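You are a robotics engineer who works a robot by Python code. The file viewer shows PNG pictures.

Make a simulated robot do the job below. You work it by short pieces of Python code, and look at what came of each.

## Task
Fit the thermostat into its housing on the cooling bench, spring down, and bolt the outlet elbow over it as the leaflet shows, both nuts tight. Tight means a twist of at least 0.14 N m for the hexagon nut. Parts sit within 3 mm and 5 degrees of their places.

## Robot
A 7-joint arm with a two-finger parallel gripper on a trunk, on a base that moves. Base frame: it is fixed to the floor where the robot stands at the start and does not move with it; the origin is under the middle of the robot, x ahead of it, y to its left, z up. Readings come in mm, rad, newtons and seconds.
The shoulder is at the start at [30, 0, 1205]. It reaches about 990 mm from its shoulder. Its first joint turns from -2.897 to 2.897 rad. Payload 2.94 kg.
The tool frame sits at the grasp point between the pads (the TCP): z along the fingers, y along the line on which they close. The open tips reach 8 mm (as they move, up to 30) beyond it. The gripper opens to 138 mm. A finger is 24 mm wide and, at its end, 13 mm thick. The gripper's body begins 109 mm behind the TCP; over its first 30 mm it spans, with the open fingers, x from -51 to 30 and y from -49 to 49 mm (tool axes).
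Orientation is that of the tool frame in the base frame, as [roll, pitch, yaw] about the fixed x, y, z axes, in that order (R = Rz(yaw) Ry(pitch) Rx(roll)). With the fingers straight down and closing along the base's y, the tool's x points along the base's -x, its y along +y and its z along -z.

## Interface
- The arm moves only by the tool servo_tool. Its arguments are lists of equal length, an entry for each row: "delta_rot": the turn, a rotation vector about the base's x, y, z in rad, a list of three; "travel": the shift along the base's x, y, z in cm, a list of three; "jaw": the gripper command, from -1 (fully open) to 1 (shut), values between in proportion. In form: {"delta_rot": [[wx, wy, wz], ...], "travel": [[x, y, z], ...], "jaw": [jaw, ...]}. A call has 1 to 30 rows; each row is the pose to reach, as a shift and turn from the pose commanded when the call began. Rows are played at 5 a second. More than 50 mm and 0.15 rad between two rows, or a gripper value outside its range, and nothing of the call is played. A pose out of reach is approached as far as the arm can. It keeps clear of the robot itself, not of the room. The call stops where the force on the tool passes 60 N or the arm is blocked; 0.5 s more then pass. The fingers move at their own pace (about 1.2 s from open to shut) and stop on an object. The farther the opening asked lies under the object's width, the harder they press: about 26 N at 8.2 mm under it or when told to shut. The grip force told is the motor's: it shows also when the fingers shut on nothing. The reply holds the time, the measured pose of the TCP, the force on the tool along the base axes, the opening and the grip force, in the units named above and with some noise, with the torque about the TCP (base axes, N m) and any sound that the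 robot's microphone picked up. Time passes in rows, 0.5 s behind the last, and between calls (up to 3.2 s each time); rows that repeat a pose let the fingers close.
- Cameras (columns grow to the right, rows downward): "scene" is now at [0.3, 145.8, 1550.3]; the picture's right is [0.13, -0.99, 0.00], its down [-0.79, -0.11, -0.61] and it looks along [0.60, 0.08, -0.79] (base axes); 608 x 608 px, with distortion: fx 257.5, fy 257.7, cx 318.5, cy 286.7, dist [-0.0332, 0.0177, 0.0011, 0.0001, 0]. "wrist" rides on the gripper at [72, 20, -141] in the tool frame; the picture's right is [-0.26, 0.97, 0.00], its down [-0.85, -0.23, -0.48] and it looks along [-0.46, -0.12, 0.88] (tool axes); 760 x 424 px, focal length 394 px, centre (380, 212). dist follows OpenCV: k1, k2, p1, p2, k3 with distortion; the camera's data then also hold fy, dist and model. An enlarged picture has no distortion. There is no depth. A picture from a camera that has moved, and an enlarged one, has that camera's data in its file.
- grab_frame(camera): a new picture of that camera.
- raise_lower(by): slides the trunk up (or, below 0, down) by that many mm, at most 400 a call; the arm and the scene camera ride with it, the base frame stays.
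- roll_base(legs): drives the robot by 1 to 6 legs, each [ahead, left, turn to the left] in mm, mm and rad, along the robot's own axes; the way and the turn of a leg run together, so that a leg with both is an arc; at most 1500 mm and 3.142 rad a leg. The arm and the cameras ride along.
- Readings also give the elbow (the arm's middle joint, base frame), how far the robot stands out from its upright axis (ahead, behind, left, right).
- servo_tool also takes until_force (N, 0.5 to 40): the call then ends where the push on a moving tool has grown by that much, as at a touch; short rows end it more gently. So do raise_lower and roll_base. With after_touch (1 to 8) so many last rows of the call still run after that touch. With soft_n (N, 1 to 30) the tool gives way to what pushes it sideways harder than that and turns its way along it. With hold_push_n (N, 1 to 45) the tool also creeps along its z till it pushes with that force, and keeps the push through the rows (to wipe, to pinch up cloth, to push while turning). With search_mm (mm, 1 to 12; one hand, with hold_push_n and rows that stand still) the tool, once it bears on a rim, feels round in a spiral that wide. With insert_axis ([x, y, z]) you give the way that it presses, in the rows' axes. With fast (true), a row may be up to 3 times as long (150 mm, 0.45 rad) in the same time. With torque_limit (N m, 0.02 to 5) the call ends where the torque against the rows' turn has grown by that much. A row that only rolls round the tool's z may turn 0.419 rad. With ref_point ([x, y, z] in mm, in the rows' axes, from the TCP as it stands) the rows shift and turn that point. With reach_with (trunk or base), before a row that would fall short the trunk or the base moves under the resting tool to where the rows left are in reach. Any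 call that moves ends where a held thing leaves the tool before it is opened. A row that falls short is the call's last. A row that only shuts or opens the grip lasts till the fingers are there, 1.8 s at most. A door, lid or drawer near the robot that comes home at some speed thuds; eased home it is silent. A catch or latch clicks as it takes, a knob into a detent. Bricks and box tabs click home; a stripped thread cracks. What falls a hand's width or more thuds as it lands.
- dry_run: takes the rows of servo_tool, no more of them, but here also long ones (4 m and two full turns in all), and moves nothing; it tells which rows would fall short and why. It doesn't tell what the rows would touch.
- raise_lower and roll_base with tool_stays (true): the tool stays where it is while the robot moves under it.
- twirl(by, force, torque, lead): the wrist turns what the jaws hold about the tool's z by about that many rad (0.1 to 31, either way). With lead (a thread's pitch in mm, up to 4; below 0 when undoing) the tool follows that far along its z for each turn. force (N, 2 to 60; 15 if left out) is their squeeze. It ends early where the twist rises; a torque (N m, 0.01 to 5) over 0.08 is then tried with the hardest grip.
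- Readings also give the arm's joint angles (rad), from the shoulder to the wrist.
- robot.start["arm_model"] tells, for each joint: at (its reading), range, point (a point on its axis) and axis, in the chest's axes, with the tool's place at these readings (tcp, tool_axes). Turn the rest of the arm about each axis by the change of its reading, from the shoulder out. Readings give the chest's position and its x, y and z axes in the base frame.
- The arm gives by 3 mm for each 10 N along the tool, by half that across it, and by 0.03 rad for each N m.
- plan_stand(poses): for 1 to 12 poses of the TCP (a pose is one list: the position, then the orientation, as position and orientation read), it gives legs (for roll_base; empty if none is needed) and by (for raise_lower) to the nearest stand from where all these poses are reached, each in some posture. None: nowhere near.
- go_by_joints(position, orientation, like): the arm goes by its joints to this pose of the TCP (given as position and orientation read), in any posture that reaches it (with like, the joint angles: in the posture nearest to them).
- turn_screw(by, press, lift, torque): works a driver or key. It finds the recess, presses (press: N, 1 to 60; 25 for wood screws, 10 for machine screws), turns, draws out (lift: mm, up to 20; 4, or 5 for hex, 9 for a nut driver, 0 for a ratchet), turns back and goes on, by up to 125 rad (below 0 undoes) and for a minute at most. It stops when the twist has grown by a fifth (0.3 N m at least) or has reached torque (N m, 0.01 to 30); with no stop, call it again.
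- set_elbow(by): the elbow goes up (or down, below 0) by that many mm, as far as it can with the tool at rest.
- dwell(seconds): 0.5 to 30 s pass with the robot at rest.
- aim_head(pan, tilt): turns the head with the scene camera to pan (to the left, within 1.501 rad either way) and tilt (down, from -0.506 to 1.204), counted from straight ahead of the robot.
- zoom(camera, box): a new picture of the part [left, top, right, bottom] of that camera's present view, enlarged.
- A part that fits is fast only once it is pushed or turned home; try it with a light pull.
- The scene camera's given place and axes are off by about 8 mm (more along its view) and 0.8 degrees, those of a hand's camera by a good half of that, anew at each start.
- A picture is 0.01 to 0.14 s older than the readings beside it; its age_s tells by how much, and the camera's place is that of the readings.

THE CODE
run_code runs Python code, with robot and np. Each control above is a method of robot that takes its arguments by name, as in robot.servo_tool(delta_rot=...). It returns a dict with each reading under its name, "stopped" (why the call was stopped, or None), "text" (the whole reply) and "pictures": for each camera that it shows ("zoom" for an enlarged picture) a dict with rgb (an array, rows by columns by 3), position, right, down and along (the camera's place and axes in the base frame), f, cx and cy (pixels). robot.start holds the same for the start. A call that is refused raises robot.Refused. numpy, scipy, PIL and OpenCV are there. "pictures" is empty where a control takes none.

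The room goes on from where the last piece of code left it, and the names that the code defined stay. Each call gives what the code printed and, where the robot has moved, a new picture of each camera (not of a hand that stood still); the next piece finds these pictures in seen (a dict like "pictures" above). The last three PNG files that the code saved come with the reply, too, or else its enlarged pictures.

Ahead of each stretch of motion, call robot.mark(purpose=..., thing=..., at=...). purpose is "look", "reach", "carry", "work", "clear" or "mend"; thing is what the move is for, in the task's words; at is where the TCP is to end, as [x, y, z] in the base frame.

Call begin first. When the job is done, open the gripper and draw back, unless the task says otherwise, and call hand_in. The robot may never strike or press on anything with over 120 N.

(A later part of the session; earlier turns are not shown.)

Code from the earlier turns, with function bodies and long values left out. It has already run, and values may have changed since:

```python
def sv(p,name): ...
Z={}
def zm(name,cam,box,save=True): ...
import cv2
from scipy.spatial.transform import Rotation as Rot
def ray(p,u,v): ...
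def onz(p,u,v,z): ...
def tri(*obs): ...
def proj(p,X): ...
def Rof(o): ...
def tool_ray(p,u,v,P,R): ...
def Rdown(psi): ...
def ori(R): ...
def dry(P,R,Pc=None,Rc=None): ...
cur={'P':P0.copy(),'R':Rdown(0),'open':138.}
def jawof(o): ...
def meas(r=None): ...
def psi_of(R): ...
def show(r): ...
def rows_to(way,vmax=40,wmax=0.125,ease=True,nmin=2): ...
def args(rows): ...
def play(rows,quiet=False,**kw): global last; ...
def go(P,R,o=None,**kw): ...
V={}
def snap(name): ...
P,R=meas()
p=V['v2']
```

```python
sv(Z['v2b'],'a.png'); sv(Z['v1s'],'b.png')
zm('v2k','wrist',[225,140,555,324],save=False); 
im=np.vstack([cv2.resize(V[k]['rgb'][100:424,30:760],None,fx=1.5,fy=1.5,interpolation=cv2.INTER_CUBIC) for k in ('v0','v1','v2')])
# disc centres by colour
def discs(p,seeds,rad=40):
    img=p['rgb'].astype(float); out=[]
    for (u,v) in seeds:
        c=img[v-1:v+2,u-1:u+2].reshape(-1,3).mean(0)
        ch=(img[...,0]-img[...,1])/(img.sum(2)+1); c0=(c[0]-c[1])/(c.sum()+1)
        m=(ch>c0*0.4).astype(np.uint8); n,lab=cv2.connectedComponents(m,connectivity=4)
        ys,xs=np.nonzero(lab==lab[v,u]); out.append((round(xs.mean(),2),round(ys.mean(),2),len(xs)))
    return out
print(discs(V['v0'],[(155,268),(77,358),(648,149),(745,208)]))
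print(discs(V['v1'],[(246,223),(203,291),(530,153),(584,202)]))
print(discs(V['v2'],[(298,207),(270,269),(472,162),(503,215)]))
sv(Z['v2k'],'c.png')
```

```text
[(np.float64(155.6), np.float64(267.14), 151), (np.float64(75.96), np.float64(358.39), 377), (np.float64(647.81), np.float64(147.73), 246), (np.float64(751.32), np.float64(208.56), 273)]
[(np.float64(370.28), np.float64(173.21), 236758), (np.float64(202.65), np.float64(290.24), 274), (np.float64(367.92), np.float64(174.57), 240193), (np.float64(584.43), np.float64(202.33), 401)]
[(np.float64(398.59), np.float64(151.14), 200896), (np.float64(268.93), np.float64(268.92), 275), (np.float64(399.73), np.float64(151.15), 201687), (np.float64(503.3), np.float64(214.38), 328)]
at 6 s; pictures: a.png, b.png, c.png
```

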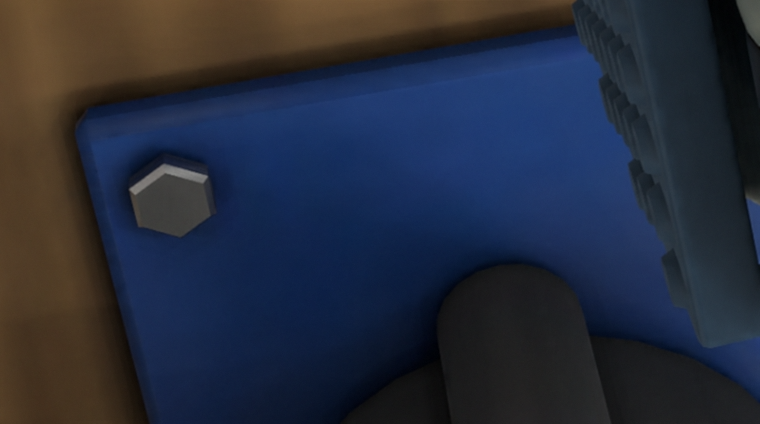

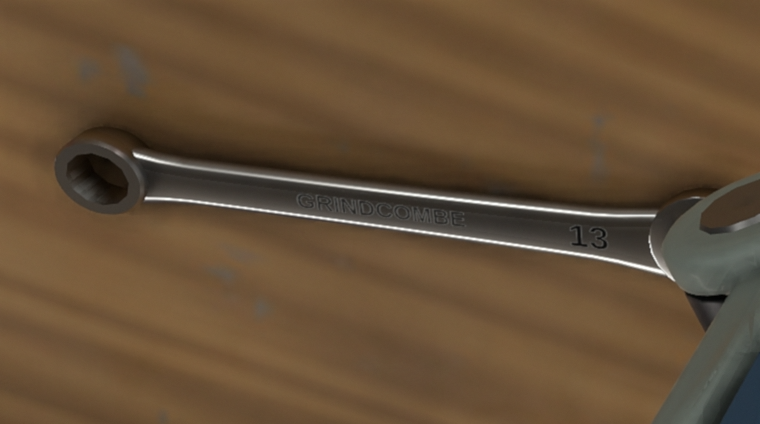

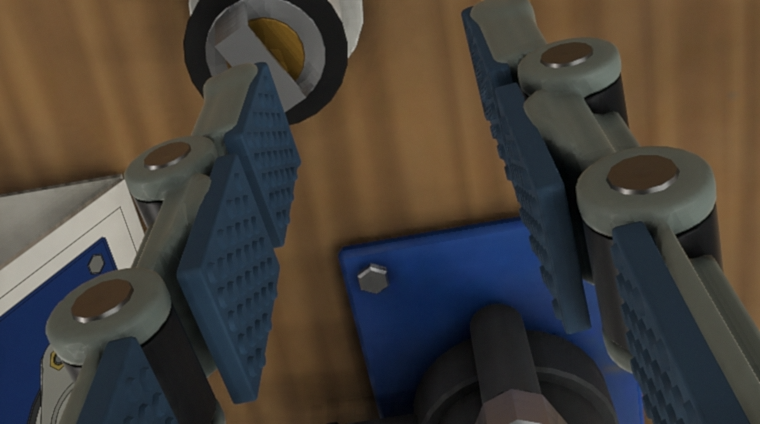

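```python
from scipy.optimize import least_squares
def Rcam(p):
    M=np.array([p['right'],p['down'],p['along']],float).T
    U,_,Vt=np.linalg.svd(M); return U@Vt
Mm=Rdown(0).T@Rcam(V['v0'])   # camera axes in the tool frame (nominal)
print(Mm.T, (Rdown(60).T@Rcam(V['v1'])).T,(Rdown(115).T@Rcam(V['v2'])).T)
tm=np.array([72.4,19.6,-141.4])
ZZ=dict(Z); ZZ.update(V)
view={'wn':'v0','wsp':'v0','wth':'v0','lf':'v0','v0':'v0'}
def vof(k):
    if k in view: return view[k]
    if k[0]=='v': return k[:2] if not k[2:3].isdigit() else k[:3]
    return 'S'
def pic(k): return Z[k] if k in Z else V[k]
OBS={
'nutL':[('wn',436.5,227),('v1n',427.5,310),('nuts',234,241)],
'nutR':[('wn',334.5,279.5),('v1n',282,252),('nuts',346,220)],
'pegL':[('wn',459,202),('v1n',478,295),('nuts',226,259)],
'pegR':[('wn',292,292),('v1n',235,200),('nuts',407,224)],
'bA':[('th',251,201),('v1t',466,367)],
'bB':[('th',281,229),('v1t',466,319),('v2t',392,368)],
'bC':[('th',375,177),('v1t',308,321),('v2t',278,226)],
'bD':[('th',341,152),('v1t',310,370),('v2t',216,268)],
'studR':[('ho',405,137),('v1h',351,317),('v2h',419,198)],
'tr':[('ho',460,197),('v1h',101,202),('v2b',173,205)],
'br':[('ho',519,367),('wth',721,77)],
'bl':[('ho',102,443),('v1h',638,154)],
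'ring':[('sp',516,191),('wsp',190,355),('v1s',97,178)],
's13':[('sp',208,320),('wsp',445,163),('v1s',589,237)],
}
FING=[('lf',283,140,138,'s',-1),('lf',139,305,138,'b',-1),('wth',523,81,138,'s',1),
('v1',203.15,290.74,80,'b',-1),('v1',584.9,202.8,80,'b',1),('v1',246.5,223,80,'s',-1),('v1',530,152.5,80,'s',1),
('v2k',167,154,40,'s',-1),('v2k',102,299,40,'b',-1),('v2k',566,54,40,'s',1),('v2k',642,174,40,'b',1)]
CAL={'w':np.zeros(6),'s':np.zeros(6),'v':{}}
def corr(p,c,dv=None):
    Rc=Rcam(p); q=dict(p); pos=np.array(p['position'],float)+Rc@c[3:]; Rc=Rc@Rot.from_rotvec(c[:3]).as_matrix()
    if dv is not None: pos=pos+dv[3:]; Rc=Rot.from_rotvec(dv[:3]).as_matrix()@Rc
    q['position']=pos;q['right'],q['down'],q['along']=Rc.T; return q
def toolcam(p,c):
    q=dict(p); q['position']=tm; q['right'],q['down'],q['along']=Mm.T; return corr(q,c)
def ba(verbose=True,sv_t=0.3,sv_r=0.0008):
    names=list(OBS); vs=sorted({vof(k) for n in names for k,_,_ in OBS[n]}-{'S'}); ops=sorted({f[3] for f in FING})
    X0=np.array([tri(*[(pic(k),u,v) for k,u,v in OBS[n]])[0] for n in names])
    x0=np.r_[np.zeros(12),np.zeros(6*len(vs)),X0.ravel(),[14,12,14,20,-38],np.full(len(ops),-20.)]
    def un(x):
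        i=12;dv={v:x[i+6*j:i+6*j+6] for j,v in enumerate(vs)};i+=6*len(vs)
        X=x[i:i+3*len(names)].reshape(-1,3);i+=3*len(names)
        return x[:6],x[6:12],dv,X,x[i:i+5],dict(zip(ops,x[i+5:]))
    def res(x,lab=False):
        cw,cs,dv,X,g,zo=un(x); r=[];L=[]; cache={}
        for n,Xn in zip(names,X):
            for k,u,v in OBS[n]:
                if k not in cache: cache[k]=corr(pic(k),cs) if vof(k)=='S' else corr(pic(k),cw,dv[vof(k)])
                e=proj(cache[k],Xn)-[u,v]; r+=list(e/1.2); L.append((n,k,e))
        for k,u,v,o,t,s in FING:
            Xf=[g[0],s*(o/2+g[1]),zo[o]] if t=='s' else [g[2],s*(o/2+g[3]),zo[o]+g[4]]
            e=proj(toolcam(pic(k),cw),Xf)-[u,v]; r+=list(e/(1.0 if pic(k)['f']<400 else 2.)); L.append((t+str(s),k,e))
        r+=list(cw[:3]/0.008)+list(cw[3:]/4)+list(cs[:3]/0.014)+list(cs[3:]/8)
        for v in vs: r+=list(dv[v][:3]/sv_r)+list(dv[v][3:]/sv_t)
        return L if lab else np.array(r)
    s=least_squares(res,x0,x_scale='jac',loss='soft_l1',f_scale=2.)
    cw,cs,dv,X,g,zo=un(s.x); CAL.update(w=cw,s=cs,v=dv,X=dict(zip(names,X)),g=g,zo=zo)
    sd=np.sqrt(np.diag(np.linalg.pinv(s.jac.T@s.jac)))
    print('cost',s.cost,'\nw',cw[:3]*1000,cw[3:],'sd',sd[:3]*1000,sd[3:6],'\ns',cs[:3]*1000,cs[3:],'\nfinger',g,zo)
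    for v in vs: print(v,dv[v][:3]*1000,dv[v][3:])
    sX=un(sd)[3]
    for n,Xn,sx in zip(names,X,sX): print(n,Xn,sx)
    if verbose:
        for n,k,e in res(s.x,True):
            if np.abs(e).max()>1.5: print('  res',n,k,e)
def C(k):
    p=pic(k) if isinstance(k,str) else k
    if isinstance(k,str) and vof(k)=='S': return corr(p,CAL['s'])
    return corr(p,CAL['w'],CAL['v'].get(vof(k)) if isinstance(k,str) else None)
def TC(k): return toolcam(pic(k) if isinstance(k,str) else k,CAL['w'])
ba()
```

```text
[[-0.261  0.965  0.   ]
 [-0.849 -0.229 -0.476]
 [-0.459 -0.124  0.88 ]] [[-0.262  0.965 -0.002]
 [-0.847 -0.231 -0.478]
 [-0.462 -0.123  0.878]] [[-0.262  0.965 -0.001]
 [-0.851 -0.231 -0.472]
 [-0.456 -0.123  0.882]]
cost 15.80225307473847 
w [ 5.165 -7.014  4.236] [-3.305  1.682 -1.025] sd [2.763 2.132 1.575] [0.307 2.128 3.312] 
s [-12.459  -0.553  -4.985] [1.85  6.25  2.529] 
finger [ 13.869  13.418  13.841  14.46  -39.709] {40: np.float64(-8.955640468817526), 80: np.float64(-12.145999852240575), 138: np.float64(-30.111234909424322)}
v0 [0.197 0.288 0.552] [-0.111  0.13  -0.037]
v1 [-0.211 -0.608 -1.107] [ 0.314 -0.336  0.125]
v2 [0.024 0.184 0.246] [-0.172  0.176 -0.078]
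nutL [660.85  -65.409 878.607] [0.819 0.893 4.097]
nutR [671.153 -94.34  879.586] [0.9   0.96  4.127]
pegL [648.51  -61.002 884.873] [0.759 0.867 4.067]
pegR [ 666.133 -107.638  885.938] [0.884 0.973 4.104]
bA [690.411 106.603 921.443] [0.87  0.796 4.085]
bB [682.668  98.575 920.354] [0.754 0.749 4.057]
bC [703.538  76.871 921.435] [0.786 0.776 4.071]
bD [712.429  85.693 920.809] [0.832 0.805 4.095]
studR [586.224 213.492 959.449] [0.674 0.872 3.976]
tr [642.77  197.118 872.807] [0.845 0.919 4.205]
br [556.044 163.638 871.652] [1.141 0.851 4.371]
bl [495.596 316.608 872.347] [0.932 1.319 4.301]
ring [ 870.046 -188.144  869.91 ] [3.028 1.576 5.023]
s13 [800.578 -90.883 867.452] [1.779 1.171 4.499]
  res studR v1h [0.311 1.616]
at 6 s; pictures: none, as the robot has not moved
```

```python
def ony(p,u,v,y):
    o,d=ray(p,u,v); return o+d*(y-o[1])/d[1]
def onx(p,u,v,x):
    o,d=ray(p,u,v); return o+d*(x-o[0])/d[0]
for uv in [(413,44),(453,122),(402,208),(353,123)]: print(ony(TC('lf'),*uv,-69))
for uv in [(328,42),(333,156),(424,232),(421,97)]: print(ony(TC('wth'),*uv,69))
for uv in [(155,128),(200,260),(178,367),(128,218)]: print(ony(TC('v2f'),*uv,-20),onx(TC('v2f'),*uv,12 if uv[0]<160 else -12))
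print(onx(TC('v2f'),413,58,12),onx(TC('v2f'),505,45,10),onx(TC('v2f'),75,150,10))
X=CAL['X']; bc=(X['bA']+X['bB']+X['bC']+X['bD'])/4; d=(X['bA']+X['bB']-X['bC']-X['bD'])/2
print('bridge',bc,np.degrees(np.arctan2(d[1],d[0])),np.linalg.norm(d),np.linalg.norm(X['bA']-X['bB']),np.linalg.norm(X['bC']-X['bD']))
def circ(obs,c0,r0):
    """horizontal circle from points of its outline in several pictures"""
    def res(x):
        return [np.linalg.norm(onz(p,u,v,x[2])[:2]-x[:2])-x[3] for p,pts in obs for u,v in pts]
    s=least_squares(res,list(c0)+[r0]); return s.x,np.abs(s.fun).max()
print('seal inner',circ([(C('v1t'),[(386,214),(288,287),(484,287),(320,235),(452,235)]),(C('v2t'),[(315,173),(199,275),(430,275),(390,200)]),(C('th'),[(229,233),(384,243),(305,290)])],[697,92,905],19))
print('seal outer',circ([(C('v1t'),[(386,175),(251,285),(521,285),(386,393)]),(C('v2t'),[(315,123),(156,272),(473,275)]),(C('th'),[(197,236),(413,247),(305,166)])],[697,92,905],27))
print('seat',circ([(C('v2h'),[(311,265),(551,262),(430,353),(455,186),(350,211)]),(C('ho'),[(210,203),(358,192),(284,141),(284,250)]),(C('v1h'),[(362,330),(400,274),(400,379)])],[570,257,940],28))
print('bore',circ([(C('v2h'),[(333,256),(522,250),(430,318)]),(C('ho'),[(225,203),(343,200),(284,164)])],[570,257,935],22))
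print('studR base',tri((C('ho'),404,177),(C('v2h'),406,124),(C('v1h'),329,273)))
print('studL base',tri((C('ho'),156,219),(C('v2h'),451,398)))
```

```text
[ 12.146 -69.      5.625]
[-10.811 -69.      5.339]
[ -9.12  -69.    -28.352]
[ 12.687 -69.    -27.763]
[12.475 69.     5.46 ]
[-11.571  69.      6.965]
[ -8.156  69.    -29.37 ]
[ 14.659  69.    -29.099]
[ 12.405 -20.     26.57 ] [ 12.    -20.244  27.717]
[-10.834 -20.     26.023] [-12.    -20.507  28.394]
[ -8.014 -20.     -9.467] [-12.    -21.794  -2.836]
[ 13.504 -20.     -6.837] [ 12.    -20.925  -3.35 ]
[12.    20.177 28.804] [10.    33.862 29.714] [ 10.    -34.79   32.888]
bridge [697.262  91.935 921.01 ] 135.18378185542934 30.230471344156424 11.206586306520341 12.540761757092818
seal inner (array([697.166,  91.638, 906.081,  19.376]), np.float64(0.36742579423381017))
seal outer (array([697.353,  91.704, 904.33 ,  26.992]), np.float64(0.541233304547518))
seat (array([569.479, 256.716, 940.677,  28.072]), np.float64(0.7198535592204252))
bore (array([568.704, 256.772, 934.877,  22.376]), np.float64(0.14922976934538212))
studR base (array([585.858, 213.621, 939.454]), [0.08, 0.76, 0.74])
studL base (array([551.74 , 301.698, 938.946]), [0.28, 0.28])
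at 6 s; pictures: none, as the robot has not moved
```

```python
print('brass',circ([(C('v1t'),[(386,246),(321,295),(451,295),(345,258)]),(C('v2t'),[(315,213),(390,280),(370,238)]),(C('th'),[(358,236),(310,267)])],[697,92,908],12))
r=go([697.3,91.8,968],Rdown(135.2),28,vmax=30)
snap('v3'); zm('v3t','wrist',[280,90,500,213]);zm('v3h','wrist',[280,280,538,424])
p=V['v3']; print(p['position']-Rcam(p)@Mm.T@tm)
```

```text
brass (array([697.244,  91.804, 907.434,  12.891]), np.float64(0.2804911814053881))
t 7.0 P [695.1  92.  966.4] psi 135.19 zax [ 0.002 -0.002 -1.   ] F [-0.3, -0.5, 0.7] T [0.03, 0.01, 0.0] open 27.7 grip 0.1 stop None q [-0.065, 1.096, 0.18, 0.874, -0.176, 1.182, -2.145]
[696.118  89.922 965.98 ]
at 7 s; pictures: scene, wrist, v3t.png, v3h.png
```

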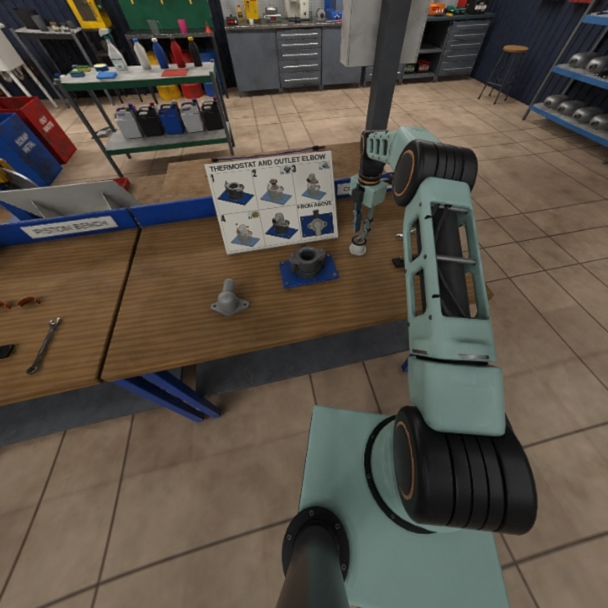

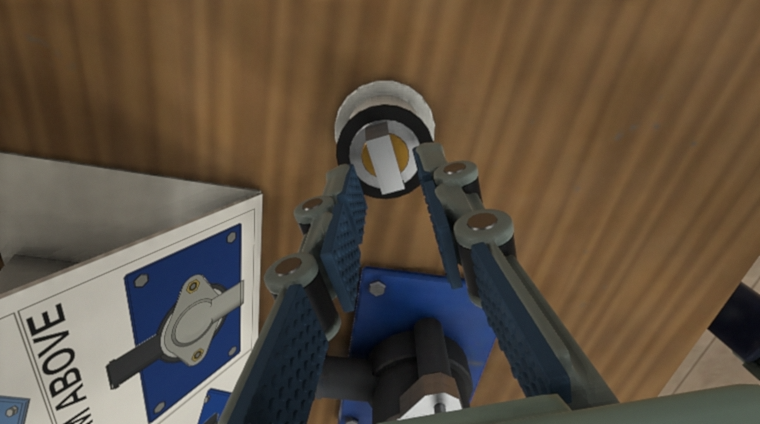

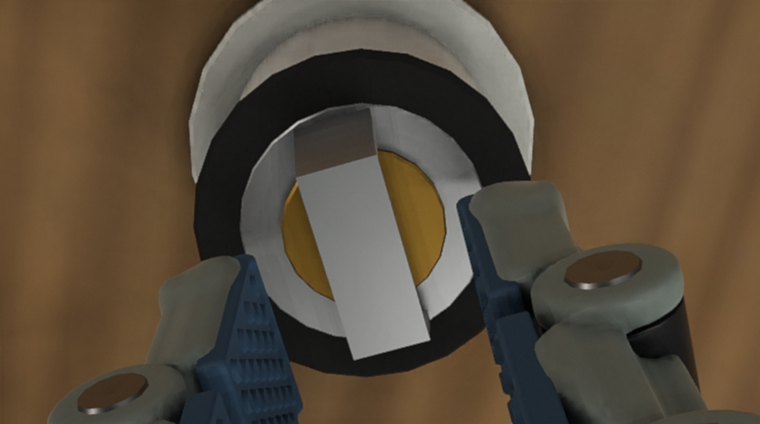

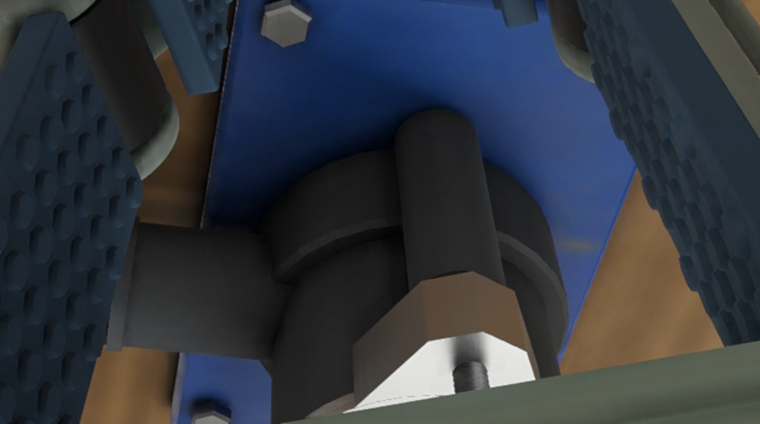

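```python
OBS['bC'].append(('v3t',377,154));OBS['bD'].append(('v3t',297,177));OBS['bB'].append(('v3t',430,340));OBS['bA'].append(('v3t',354,360))
OBS['tr'].append(('v3h',286,26))
FING+= [('v3t',112,392,28,'s',-1),('v3t',603,268,28,'s',1)]
ba()
def tcp_of(k):
    p=pic(k); Rt=Rcam(p)@Mm.T; return np.array(p['position'])-Rt@tm,Rt
T=TC('v3t')
pts=np.array([onz(T,u,v,45.) for u,v in [(377,154),(297,177),(354,360),(430,340)]]); print(pts,pts.mean(0),[np.linalg.norm(pts[i]-pts[(i+1)%4]) for i in range(4)])
print(onx(T,248,256,12),onx(T,458,203,12),ony(T,248,256,-14),ony(T,458,203,14))
for i in range(3):
    r=robot.dwell(seconds=0.5) if False else None
```

```text
cost 24.918810341151893 
w [ 5.964 -8.839  5.146] [-3.058  1.793 -1.046] sd [2.574 1.936 1.486] [0.264 2.08  3.304] 
s [-12.891  -0.208  -4.332] [1.958 5.936 2.196] 
finger [ 13.891  13.417  13.855  14.454 -39.728] {28: np.float64(-9.336759153556542), 40: np.float64(-9.006958628619094), 80: np.float64(-12.200772040533804), 138: np.float64(-30.159699164517807)}
v0 [0.18  0.004 0.44 ] [-0.083  0.125  0.017]
v1 [-0.366 -0.486 -1.221] [ 0.334 -0.458  0.064]
v2 [-0.797  0.003  0.004] [-0.131 -0.153 -0.25 ]
v3 [0.678 0.277 0.085] [-0.079  0.519  0.162]
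nutL [661.067 -66.131 878.154] [0.757 0.823 3.969]
nutR [671.353 -95.098 879.129] [0.836 0.887 4.001]
pegL [648.702 -61.699 884.464] [0.704 0.799 3.947]
pegR [ 666.301 -108.394  885.511] [0.823 0.899 3.986]
bA [691.048 106.055 920.752] [0.685 0.613 3.929]
bB [682.825  97.7   920.309] [0.654 0.602 3.921]
bC [704.142  76.334 920.698] [0.67  0.636 3.934]
bD [712.67   84.964 920.591] [0.699 0.651 3.952]
studR [586.788 213.069 958.896] [0.636 0.677 3.876]
tr [643.485 196.825 871.82 ] [0.757 0.697 4.024]
br [556.593 163.205 870.985] [1.1   0.715 4.178]
bl [496.334 316.472 871.413] [0.899 1.082 4.113]
ring [ 871.163 -189.479  868.726] [2.8   1.449 4.798]
s13 [801.248 -91.848 866.592] [1.593 1.084 4.298]
  res bB th [ 2.162 -0.072]
  res bB v3t [-1.896  0.118]
  res studR v1h [0.273 1.637]
[[ 15.881   4.207  45.   ]
 [ 15.679  -7.702  45.   ]
 [-14.454  -7.558  45.   ]
 [-14.289   4.469  45.   ]] [ 0.704 -1.646 45.   ] [np.float64(11.91063318124089), np.float64(30.133852473275862), np.float64(12.027600430481707), np.float64(30.170734192820145)]
[ 12.    -15.001  28.098] [12.    13.861 27.259] [ 13.92  -14.     22.631] [15.328 14.    17.829]
at 7 s; pictures: none, as the robot has not moved
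```

```python
Pg=cur['P']+np.array([1.5,0.5,-26.5])
rows=rows_to([(Pg,Rdown(135.2),22)],vmax=12)
rows+=[(Pg,Rdown(135.2),22),(Pg,Rdown(135.2),0),(Pg,Rdown(135.2),0)]
r=play(rows)
snap('v4'); zm('v4t','wrist',[280,100,500,223]); print(tcp_of('v4')[0]); zm('s4','scene',[335,215,385,265])
```

```text
t 9.1 P [696.9  93.7 938.9] psi 135.19 zax [ 0.002 -0.004 -1.   ] F [0.6, -0.2, 1.3] T [0.0, -0.05, 0.0] open 12.3 grip 25.9 stop None q [-0.068, 1.14, 0.178, 0.866, -0.182, 1.147, -2.142]
[698.69   92.5   939.942]
at 9 s; pictures: scene, wrist, v4t.png, s4.png
```

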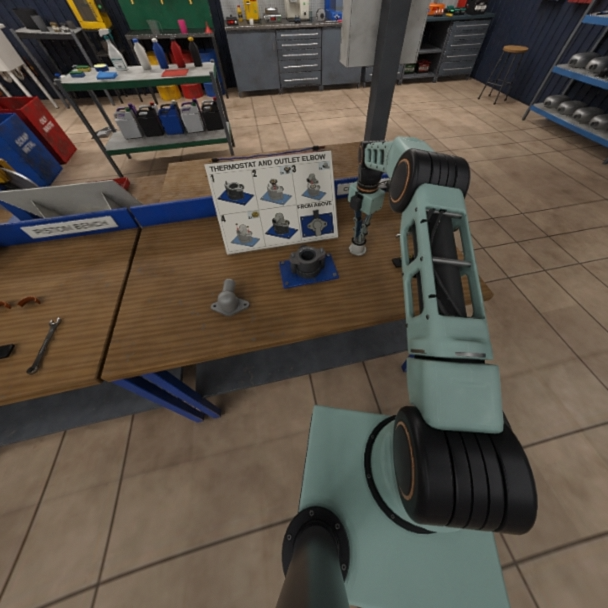

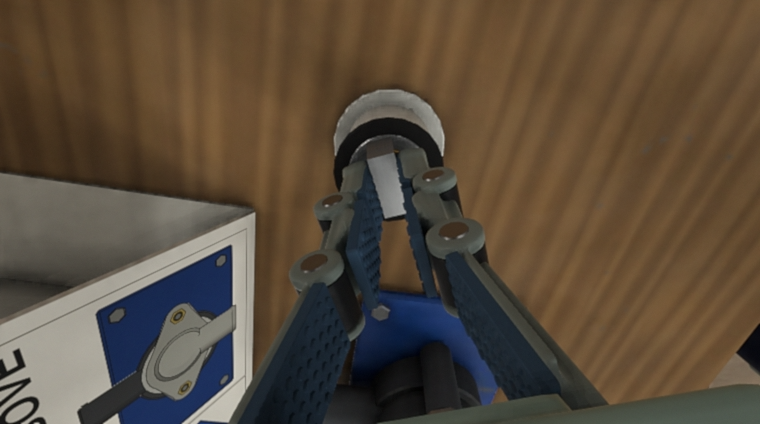

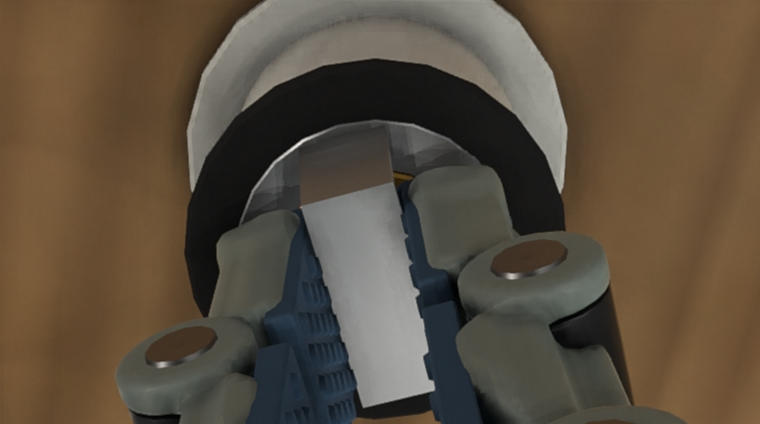

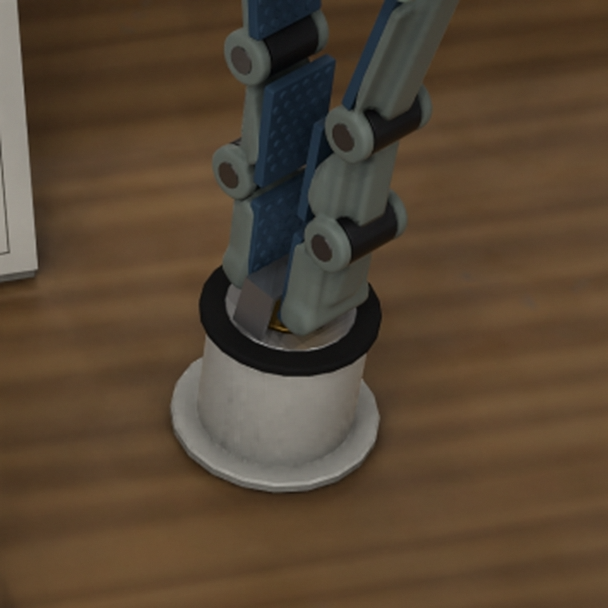

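```python
robot.mark(purpose='carry',thing='thermostat',at=[569,257,969])
Pg=cur['P'].copy()
rows=[(Pg+[0,0,dz],Rdown(135.2),0) for dz in (5,16,32,52)]
save=dict(cur); cur['P']=rows[-1][0]
rows2=rows_to([(Pg+[-8,12,85],Rdown(133),0),([655,147,1045],Rdown(124),0),([606,205,1045],Rdown(115),0)],vmax=30,ease=False)
cur.update(save)
r=play(rows+rows2)
snap('v5'); zm('v5t','wrist',[280,100,500,223]); print(tcp_of('v5')[0]); zm('v5h','wrist',[260,150,520,295]); zm('s5','scene',[300,190,380,270])
```

```text
t 11.6 P [ 607.3  205.6 1044.1] psi 115.08 zax [-0.003 -0.005 -1.   ] F [-0.2, -1.0, 0.1] T [0.03, 0.01, 0.01] open 12.3 grip 25.4 stop None q [-0.281, 0.798, 0.11, 1.206, -0.089, 1.148, -1.614]
[ 608.533  203.034 1043.709]
at 12 s; pictures: scene, wrist, v5t.png, v5h.png, s5.png
```

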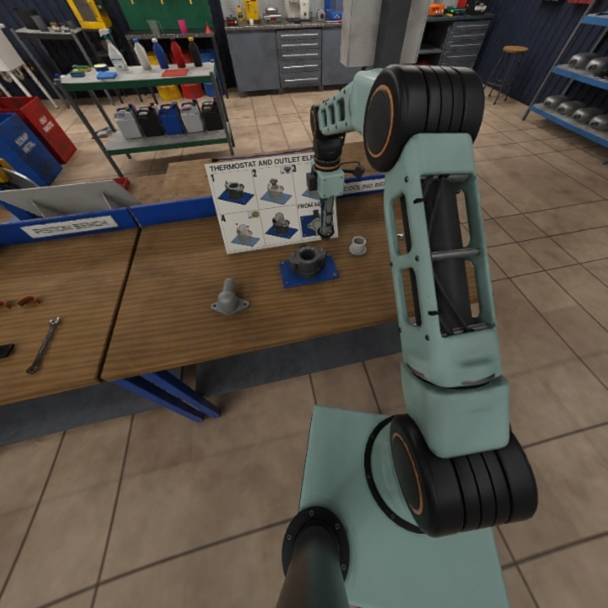

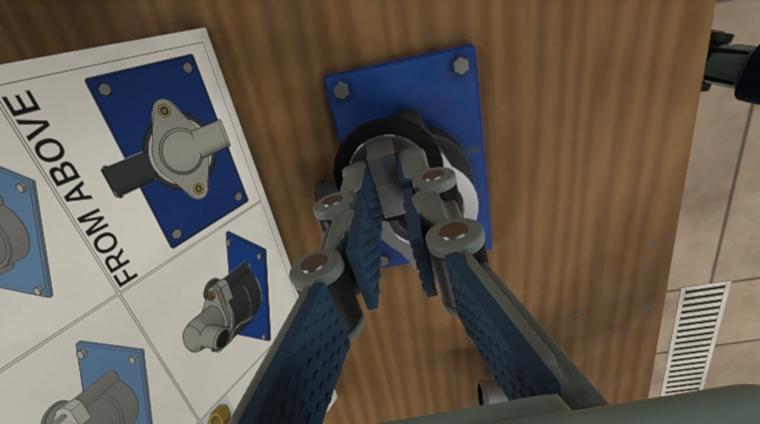

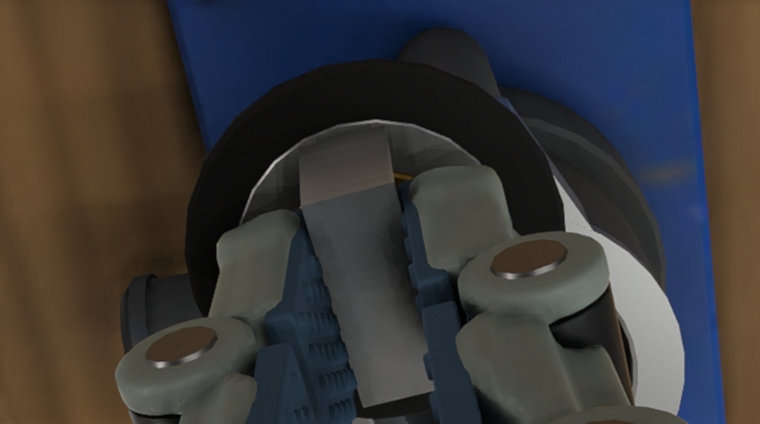

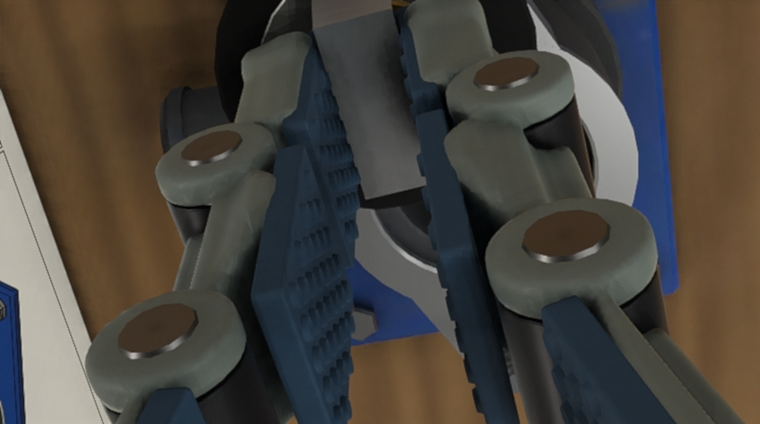

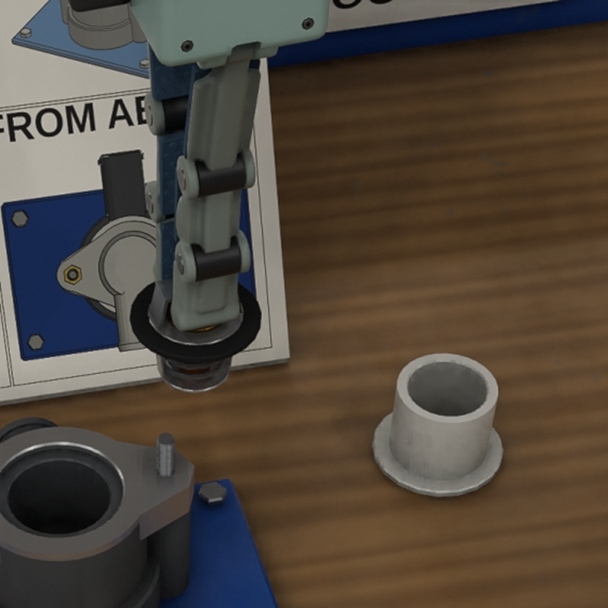

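```python
zm('v5b','wrist',[315,35,495,135]); zm('v5l','wrist',[60,40,330,270])
T=TC('v5t')
for z in (18,19,20):
    pts=np.array([onz(T,u,v,z) for u,v in [(393,181),(301,206),(362,407)]]); print(pts,np.linalg.norm(pts[0]-pts[1]),np.linalg.norm(pts[1]-pts[2]),(pts[0]+pts[2])/2)
for z in (34,35,36):
    pts=np.array([onz(T,u,v,z) for u,v in [(376,59),(186,245),(564,228),(240,115),(500,105),(210,318),(400,414)]]); 
    s=least_squares(lambda x:np.linalg.norm(pts[:,:2]-x[:2],axis=1)-x[2],[0,0,27]); print(z,s.x,s.fun)
```

```text
[[ 15.846   5.84   18.   ]
 [ 15.746  -6.116  18.   ]
 [-14.093  -6.333  18.   ]] 11.956154342230864 29.84012014226384 [ 0.877 -0.247 18.   ]
[[ 15.497   5.775  19.   ]
 [ 15.396  -6.255  19.   ]
 [-14.628  -6.474  19.   ]] 12.030336248745243 30.025263035154765 [ 0.434 -0.35  19.   ]
[[ 15.148   5.71   20.   ]
 [ 15.046  -6.395  20.   ]
 [-15.163  -6.615  20.   ]] 12.104518155259617 30.210405928045716 [-0.008 -0.453 20.   ]
34 [ 1.25  -0.065 26.462] [ 0.261  0.107 -0.151  0.064 -0.188 -0.41   0.317]
35 [ 0.85  -0.158 26.611] [ 0.263  0.107 -0.152  0.065 -0.189 -0.413  0.319]
36 [ 0.45  -0.251 26.761] [ 0.264  0.108 -0.153  0.065 -0.19  -0.415  0.321]
at 12 s; pictures: v5b.png, v5l.png
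```

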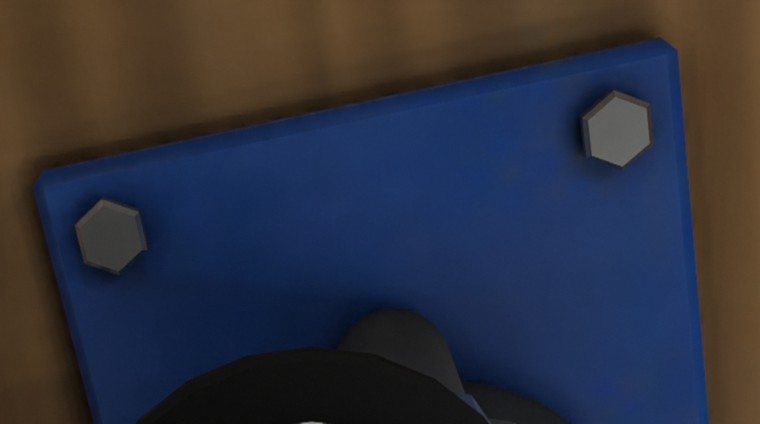

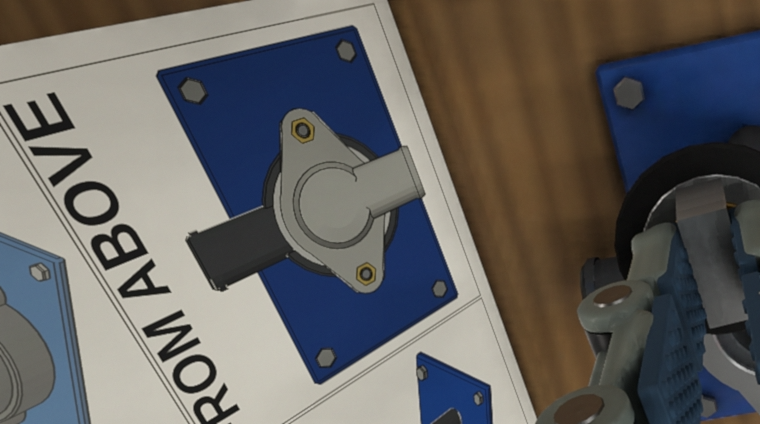

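```python
OBS['tr'].append(('v5b',108,236));OBS['br'].append(('v5b',618,129))
r=play(rows_to([([575,247,1036],Rdown(112),0),([569.3,257,1012],Rdown(111.2),0)],vmax=22))
snap('v6'); print(tcp_of('v6')[0]); zm('v6t','wrist',[280,60,500,183]); zm('v6b','wrist',[290,0,510,100],save=False); zm('s6','scene',[280,215,340,275]); sv(Z['v6b'],'a.png')
```

```text
t 13.3 P [ 569.4  256.2 1010.6] psi 111.42 zax [-0.     0.005 -1.   ] F [-0.4, -0.8, -0.3] T [0.01, 0.02, 0.02] open 12.3 grip 26.1 stop None q [-0.375, 0.789, 0.108, 1.321, -0.084, 1.033, -1.449]
[ 570.273  256.278 1012.39 ]
at 13 s; pictures: scene, wrist, v6t.png, s6.png, a.png
```

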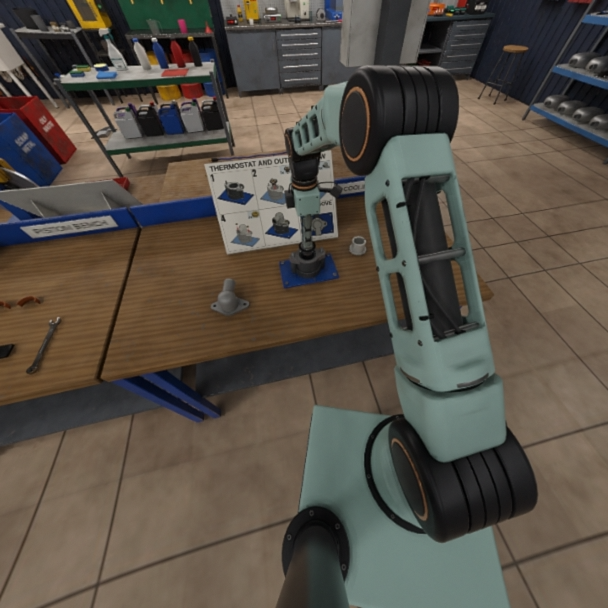

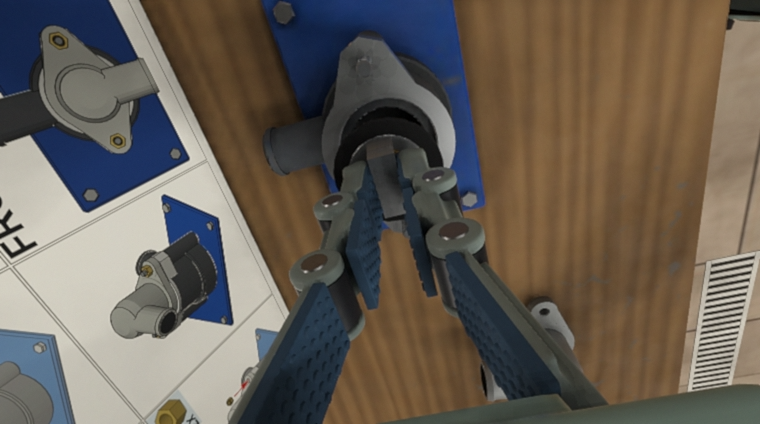

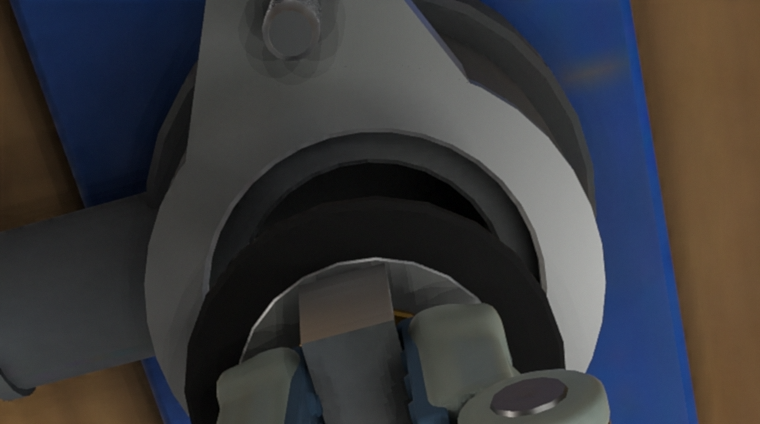

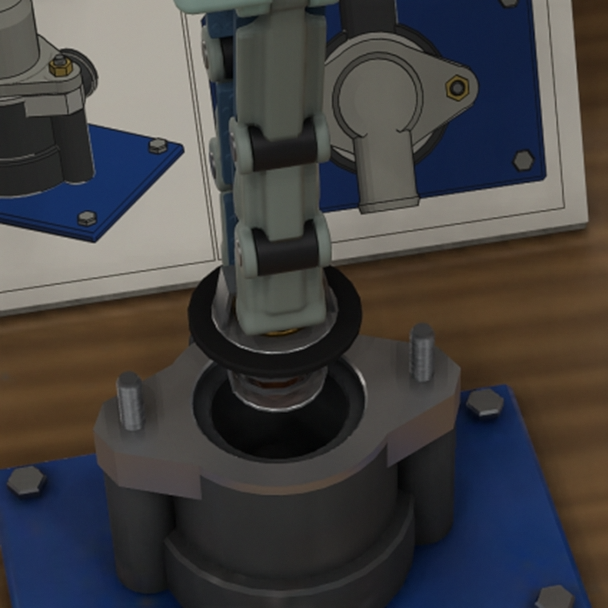

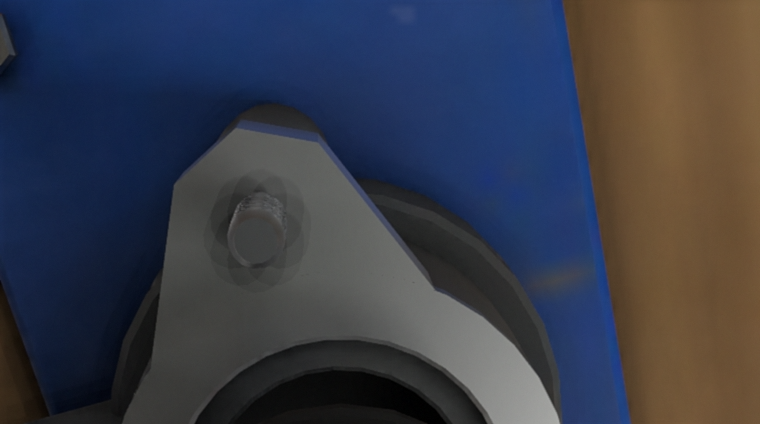

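```python
zm('v6c','wrist',[250,0,350,56],save=False); zm('v6d','wrist',[420,172,520,228],save=False); zm('v6e','wrist',[470,285,610,405])
sv({'rgb':np.vstack([Z['v6c']['rgb'],Z['v6d']['rgb']])},'a.png')
T=TC('v6t')
def fitc(T,uvs,z,r0=27):
    pts=np.array([onz(T,u,v,z) for u,v in uvs]); s=least_squares(lambda x:np.linalg.norm(pts[:,:2]-x[:2],axis=1)-x[2],[pts[:,0].mean(),pts[:,1].mean(),r0]); return s.x,np.abs(s.fun).max()
for z in (71,72.5,74):
    print(z,'seat',fitc(T,[(375,129),(205,285),(545,275),(250,178),(490,168),(300,145),(440,140)],z),'outer',fitc(T,[(146,280),(605,270),(160,200),(520,112),(575,172),(155,350),(592,355)],z),'stud',onz(T,293,31,z-19.5))
```

```text
71 seat (array([ 1.043,  0.249, 27.993]), np.float64(0.29253031278062736)) outer (array([ 1.154,  0.217, 37.641]), np.float64(0.3124497847204921)) stud [47.506  0.949 51.5  ]
72.5 seat (array([ 0.545,  0.136, 28.189]), np.float64(0.29457910336552473)) outer (array([ 0.656,  0.104, 37.904]), np.float64(0.3146380842554706)) stud [47.316  0.831 53.   ]
74 seat (array([ 0.047,  0.023, 28.385]), np.float64(0.2966278876009554)) outer (array([ 0.159, -0.009, 38.168]), np.float64(0.31682643442501757)) stud [47.126  0.712 54.5  ]
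at 13 s; pictures: v6e.png, a.png
```

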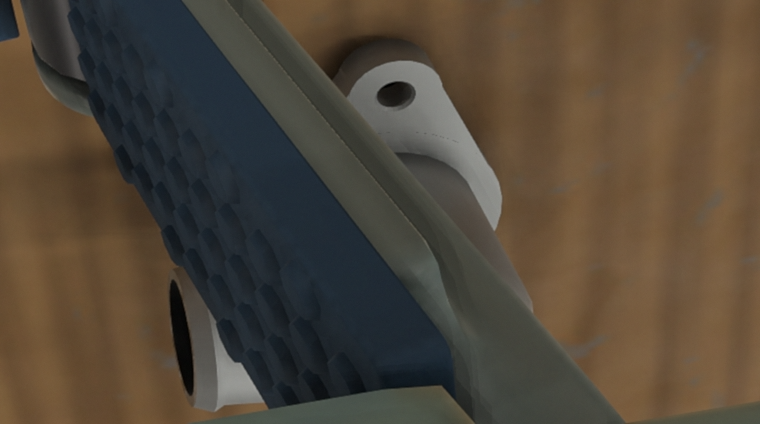

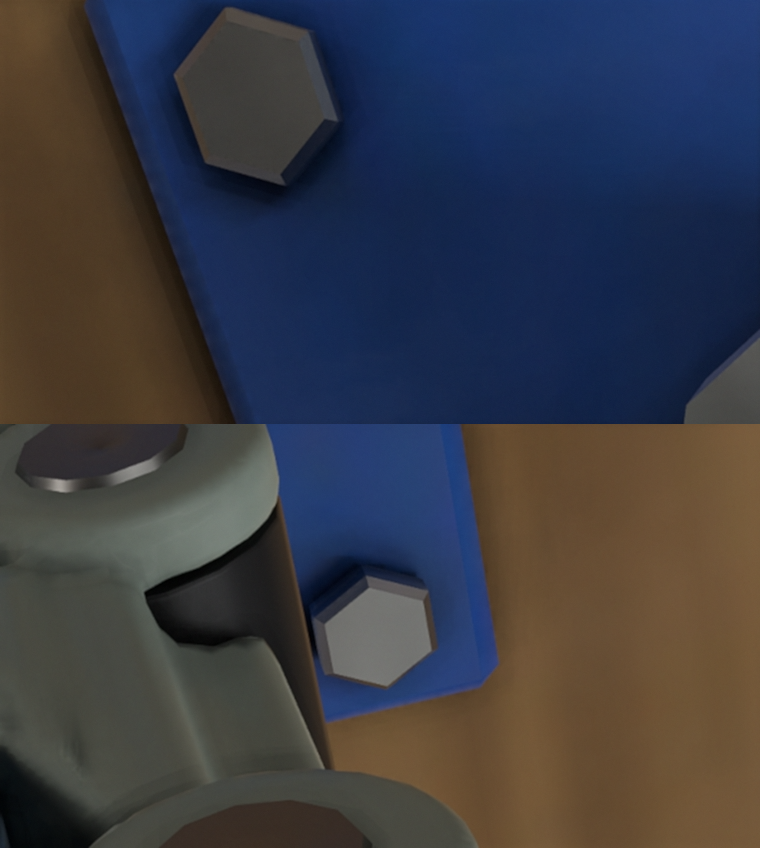

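```python
OBS['tr'].append(('v6c',252,96));OBS['bl'].append(('v6d',377,639-424));OBS['studR'].append(('v6t',293,31))
Pg=cur['P']+Rdown(111.2)@np.array([0,0.3,0])
rows=[(Pg+[0,0,-dz],Rdown(111.2),0) for dz in (5,10,15,20,25,29,32,34,36,37.5,39,40.5,42,43.5,45)]
r=play(rows,until_force=5)
snap('v7'); print(tcp_of('v7')[0]); zm('v7t','wrist',[280,80,500,203]); zm('s7','scene',[285,230,335,280])
```

```text
time: 16.4
position: [567.6, 257.2, 974.1]
orientation: [-3.14, 0.003, -1.197]
contact_force: [-0.7, 0.0, 0.0]
torque: [-0.02, -0.02, -0.01]
opening: 12.3
grip_force: 25.1
joint angles: [-0.377, 0.84, 0.108, 1.347, -0.094, 0.958, -1.44]
elbow: [300.3, 112.6, 1420.9]
joints allow a turn about the tool's z of: [5.061, -2.094]
trunk travel left (down, up): [-424.0, 30.0]
robot x, y, heading: [1.0, -1.8, -0.005]
stands out: [623.0, 283.0, 310.0, 283.0]
chest position: [0.1, 0.7, 1204.9]
chest axes: [[1.0, 0.0, 0.0001], [0.0, 1.0, 0.0], [-0.0001, 0.0, 1.0]]
head pan, tilt: [0.133, 0.916]
stopped in row 13: the force on the tool changed by as much as was asked; the commanded pose now lies on the row's line, as far along as the tool got
t 16.4 P [567.6 257.2 974.1] psi 111.42 zax [ 0.     0.003 -1.   ] F [-0.7, 0.0, 0.0] T [-0.02, -0.02, -0.01] open 12.3 grip 25.1 stop stopped in row 13: the force on the tool changed by as much as was asked; the commanded pose now lies on the row's line, as far along as the tool got q [-0.377, 0.84, 0.108, 1.347, -0.094, 0.958, -1.44]
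[568.965 255.929 972.899]
at 16 s; pictures: scene, wrist, v7t.png, s7.png
```

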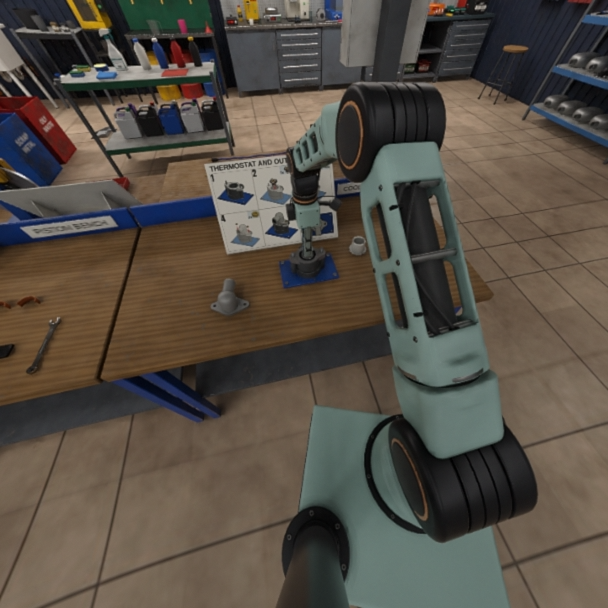

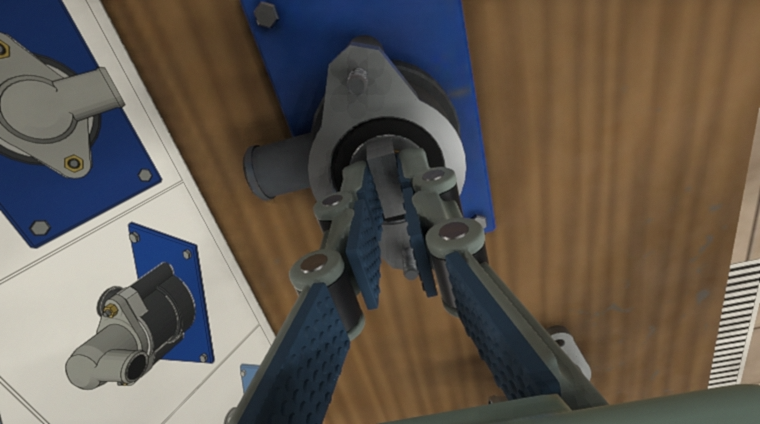

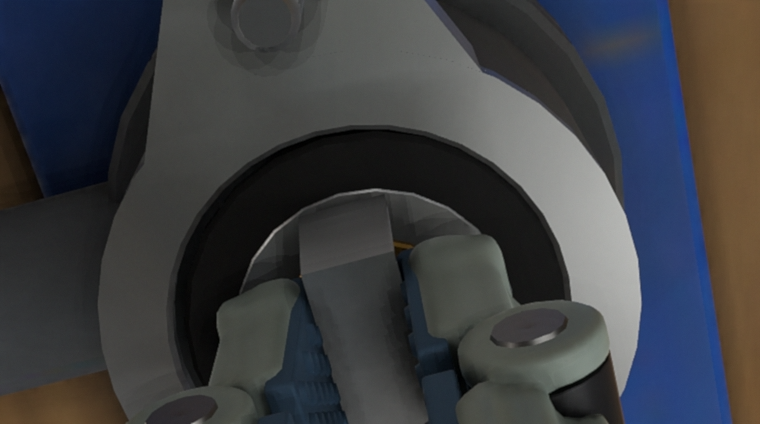

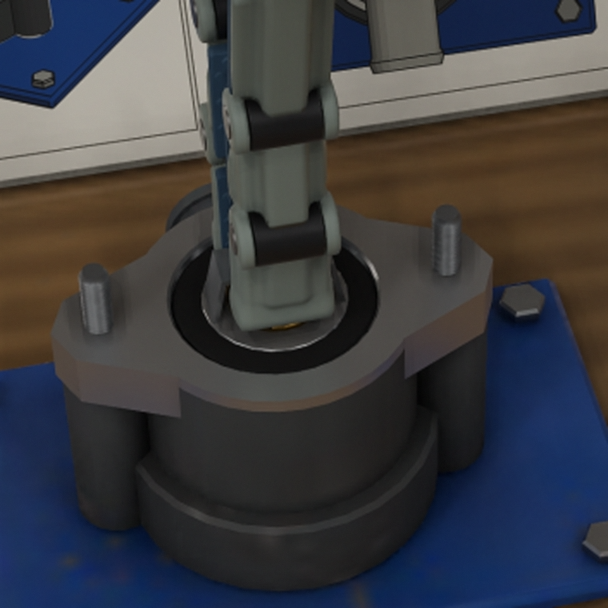

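```python
cur['P']=np.array([Pg[0],Pg[1],973.3]);cur['R']=Rdown(111.2)
OBS['studR'].append(('v7t',266,21))
OBS['ehR']=[('el',475,385),('v6e',396,93)]
ba()
zf=CAL['X']['ehR'][2]
a,b=onz(C('el'),132,405,zf),onz(C('el'),475,385,zf); print(a,b,(a+b)/2,np.linalg.norm(a-b),np.degrees(np.arctan2(*(a-b)[1::-1])))
robot.mark(purpose='clear',thing='thermostat',at=[569,257,1020])
Pc=cur['P'].copy()
r=play([(Pc,cur['R'],26),(Pc+[0,0,4],cur['R'],28),(Pc+[0,0,20],cur['R'],32),(Pc+[-3,4,45],Rdown(114),40)])
snap('v8'); zm('v8t','wrist',[280,50,500,220]);zm('s8','scene',[285,230,335,280])
```

```text
cost 36.33873997706418 
w [ 5.29  -8.12   5.294] [-3.097  2.11  -1.233] sd [1.742 1.409 1.117] [0.239 1.879 3.289] 
s [-11.346  -1.091  -3.96 ] [3.098 6.357 2.83 ] 
finger [ 13.625  13.405  13.642  14.419 -39.741] {28: np.float64(-9.741682162718494), 40: np.float64(-9.421121290355101), 80: np.float64(-12.597356744476656), 138: np.float64(-30.52023538799616)}
v0 [0.343 0.128 0.583] [-0.103  0.162  0.016]
v1 [-0.584 -0.777 -1.605] [ 0.412 -0.523  0.035]
v2 [-0.991 -0.39   0.051] [-0.028 -0.259 -0.247]
v3 [ 0.628  0.198 -0.022] [-0.046  0.43   0.153]
v5 [0.883 1.33  0.272] [-0.722  0.41   0.032]
v6 [-0.354 -0.222 -0.158] [ 0.224 -0.063  0.03 ]
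v7 [-0.167 -0.1   -0.026] [ 0.092 -0.149 -0.024]
nutL [661.062 -65.944 879.311] [0.714 0.584 3.853]
nutR [671.322 -94.857 880.282] [0.812 0.609 3.887]
pegL [648.723 -61.524 885.598] [0.667 0.574 3.842]
pegR [ 666.284 -108.134  886.623] [0.81  0.609 3.881]
bA [691.035 105.858 921.919] [0.399 0.503 3.814]
bB [682.822  97.532 921.462] [0.382 0.499 3.81 ]
bC [704.076  76.222 921.879] [0.387 0.511 3.816]
bD [712.572  84.816 921.802] [0.394 0.519 3.826]
studR [586.818 212.324 960.111] [0.337 0.488 3.8  ]
tr [643.703 196.415 873.109] [0.415 0.454 3.823]
br [556.32  162.846 872.669] [0.453 0.443 3.843]
bl [497.008 316.747 872.327] [0.51  0.567 3.895]
ring [ 870.454 -188.974  870.227] [2.611 0.984 4.496]
s13 [800.85  -91.594 868.004] [1.449 0.731 4.085]
ehR [399.97  428.442 868.09 ] [0.727 0.854 3.941]
  res pegL nuts [-0.507 -1.559]
  res bB th [ 2.101 -0.093]
  res bB v3t [-1.755  0.156]
  res tr v2b [-1.956 -0.867]
  res bl v1h [-0.284  1.713]
  res ring sp [0.581 1.545]
[380.513 521.249 868.09 ] [400.095 428.644 868.09 ] [390.304 474.947 868.09 ] 94.65274242079815 101.9396775594894
t 17.9 P [ 564.8  261.8 1019. ] psi 113.94 zax [ 0.001  0.006 -1.   ] F [0.4, -0.2, -0.1] T [-0.02, 0.04, 0.02] open 40.1 grip 0.2 stop None q [-0.374, 0.771, 0.129, 1.335, -0.099, 1.04, -1.471]
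at 18 s; pictures: scene, wrist, v8t.png, s8.png
```

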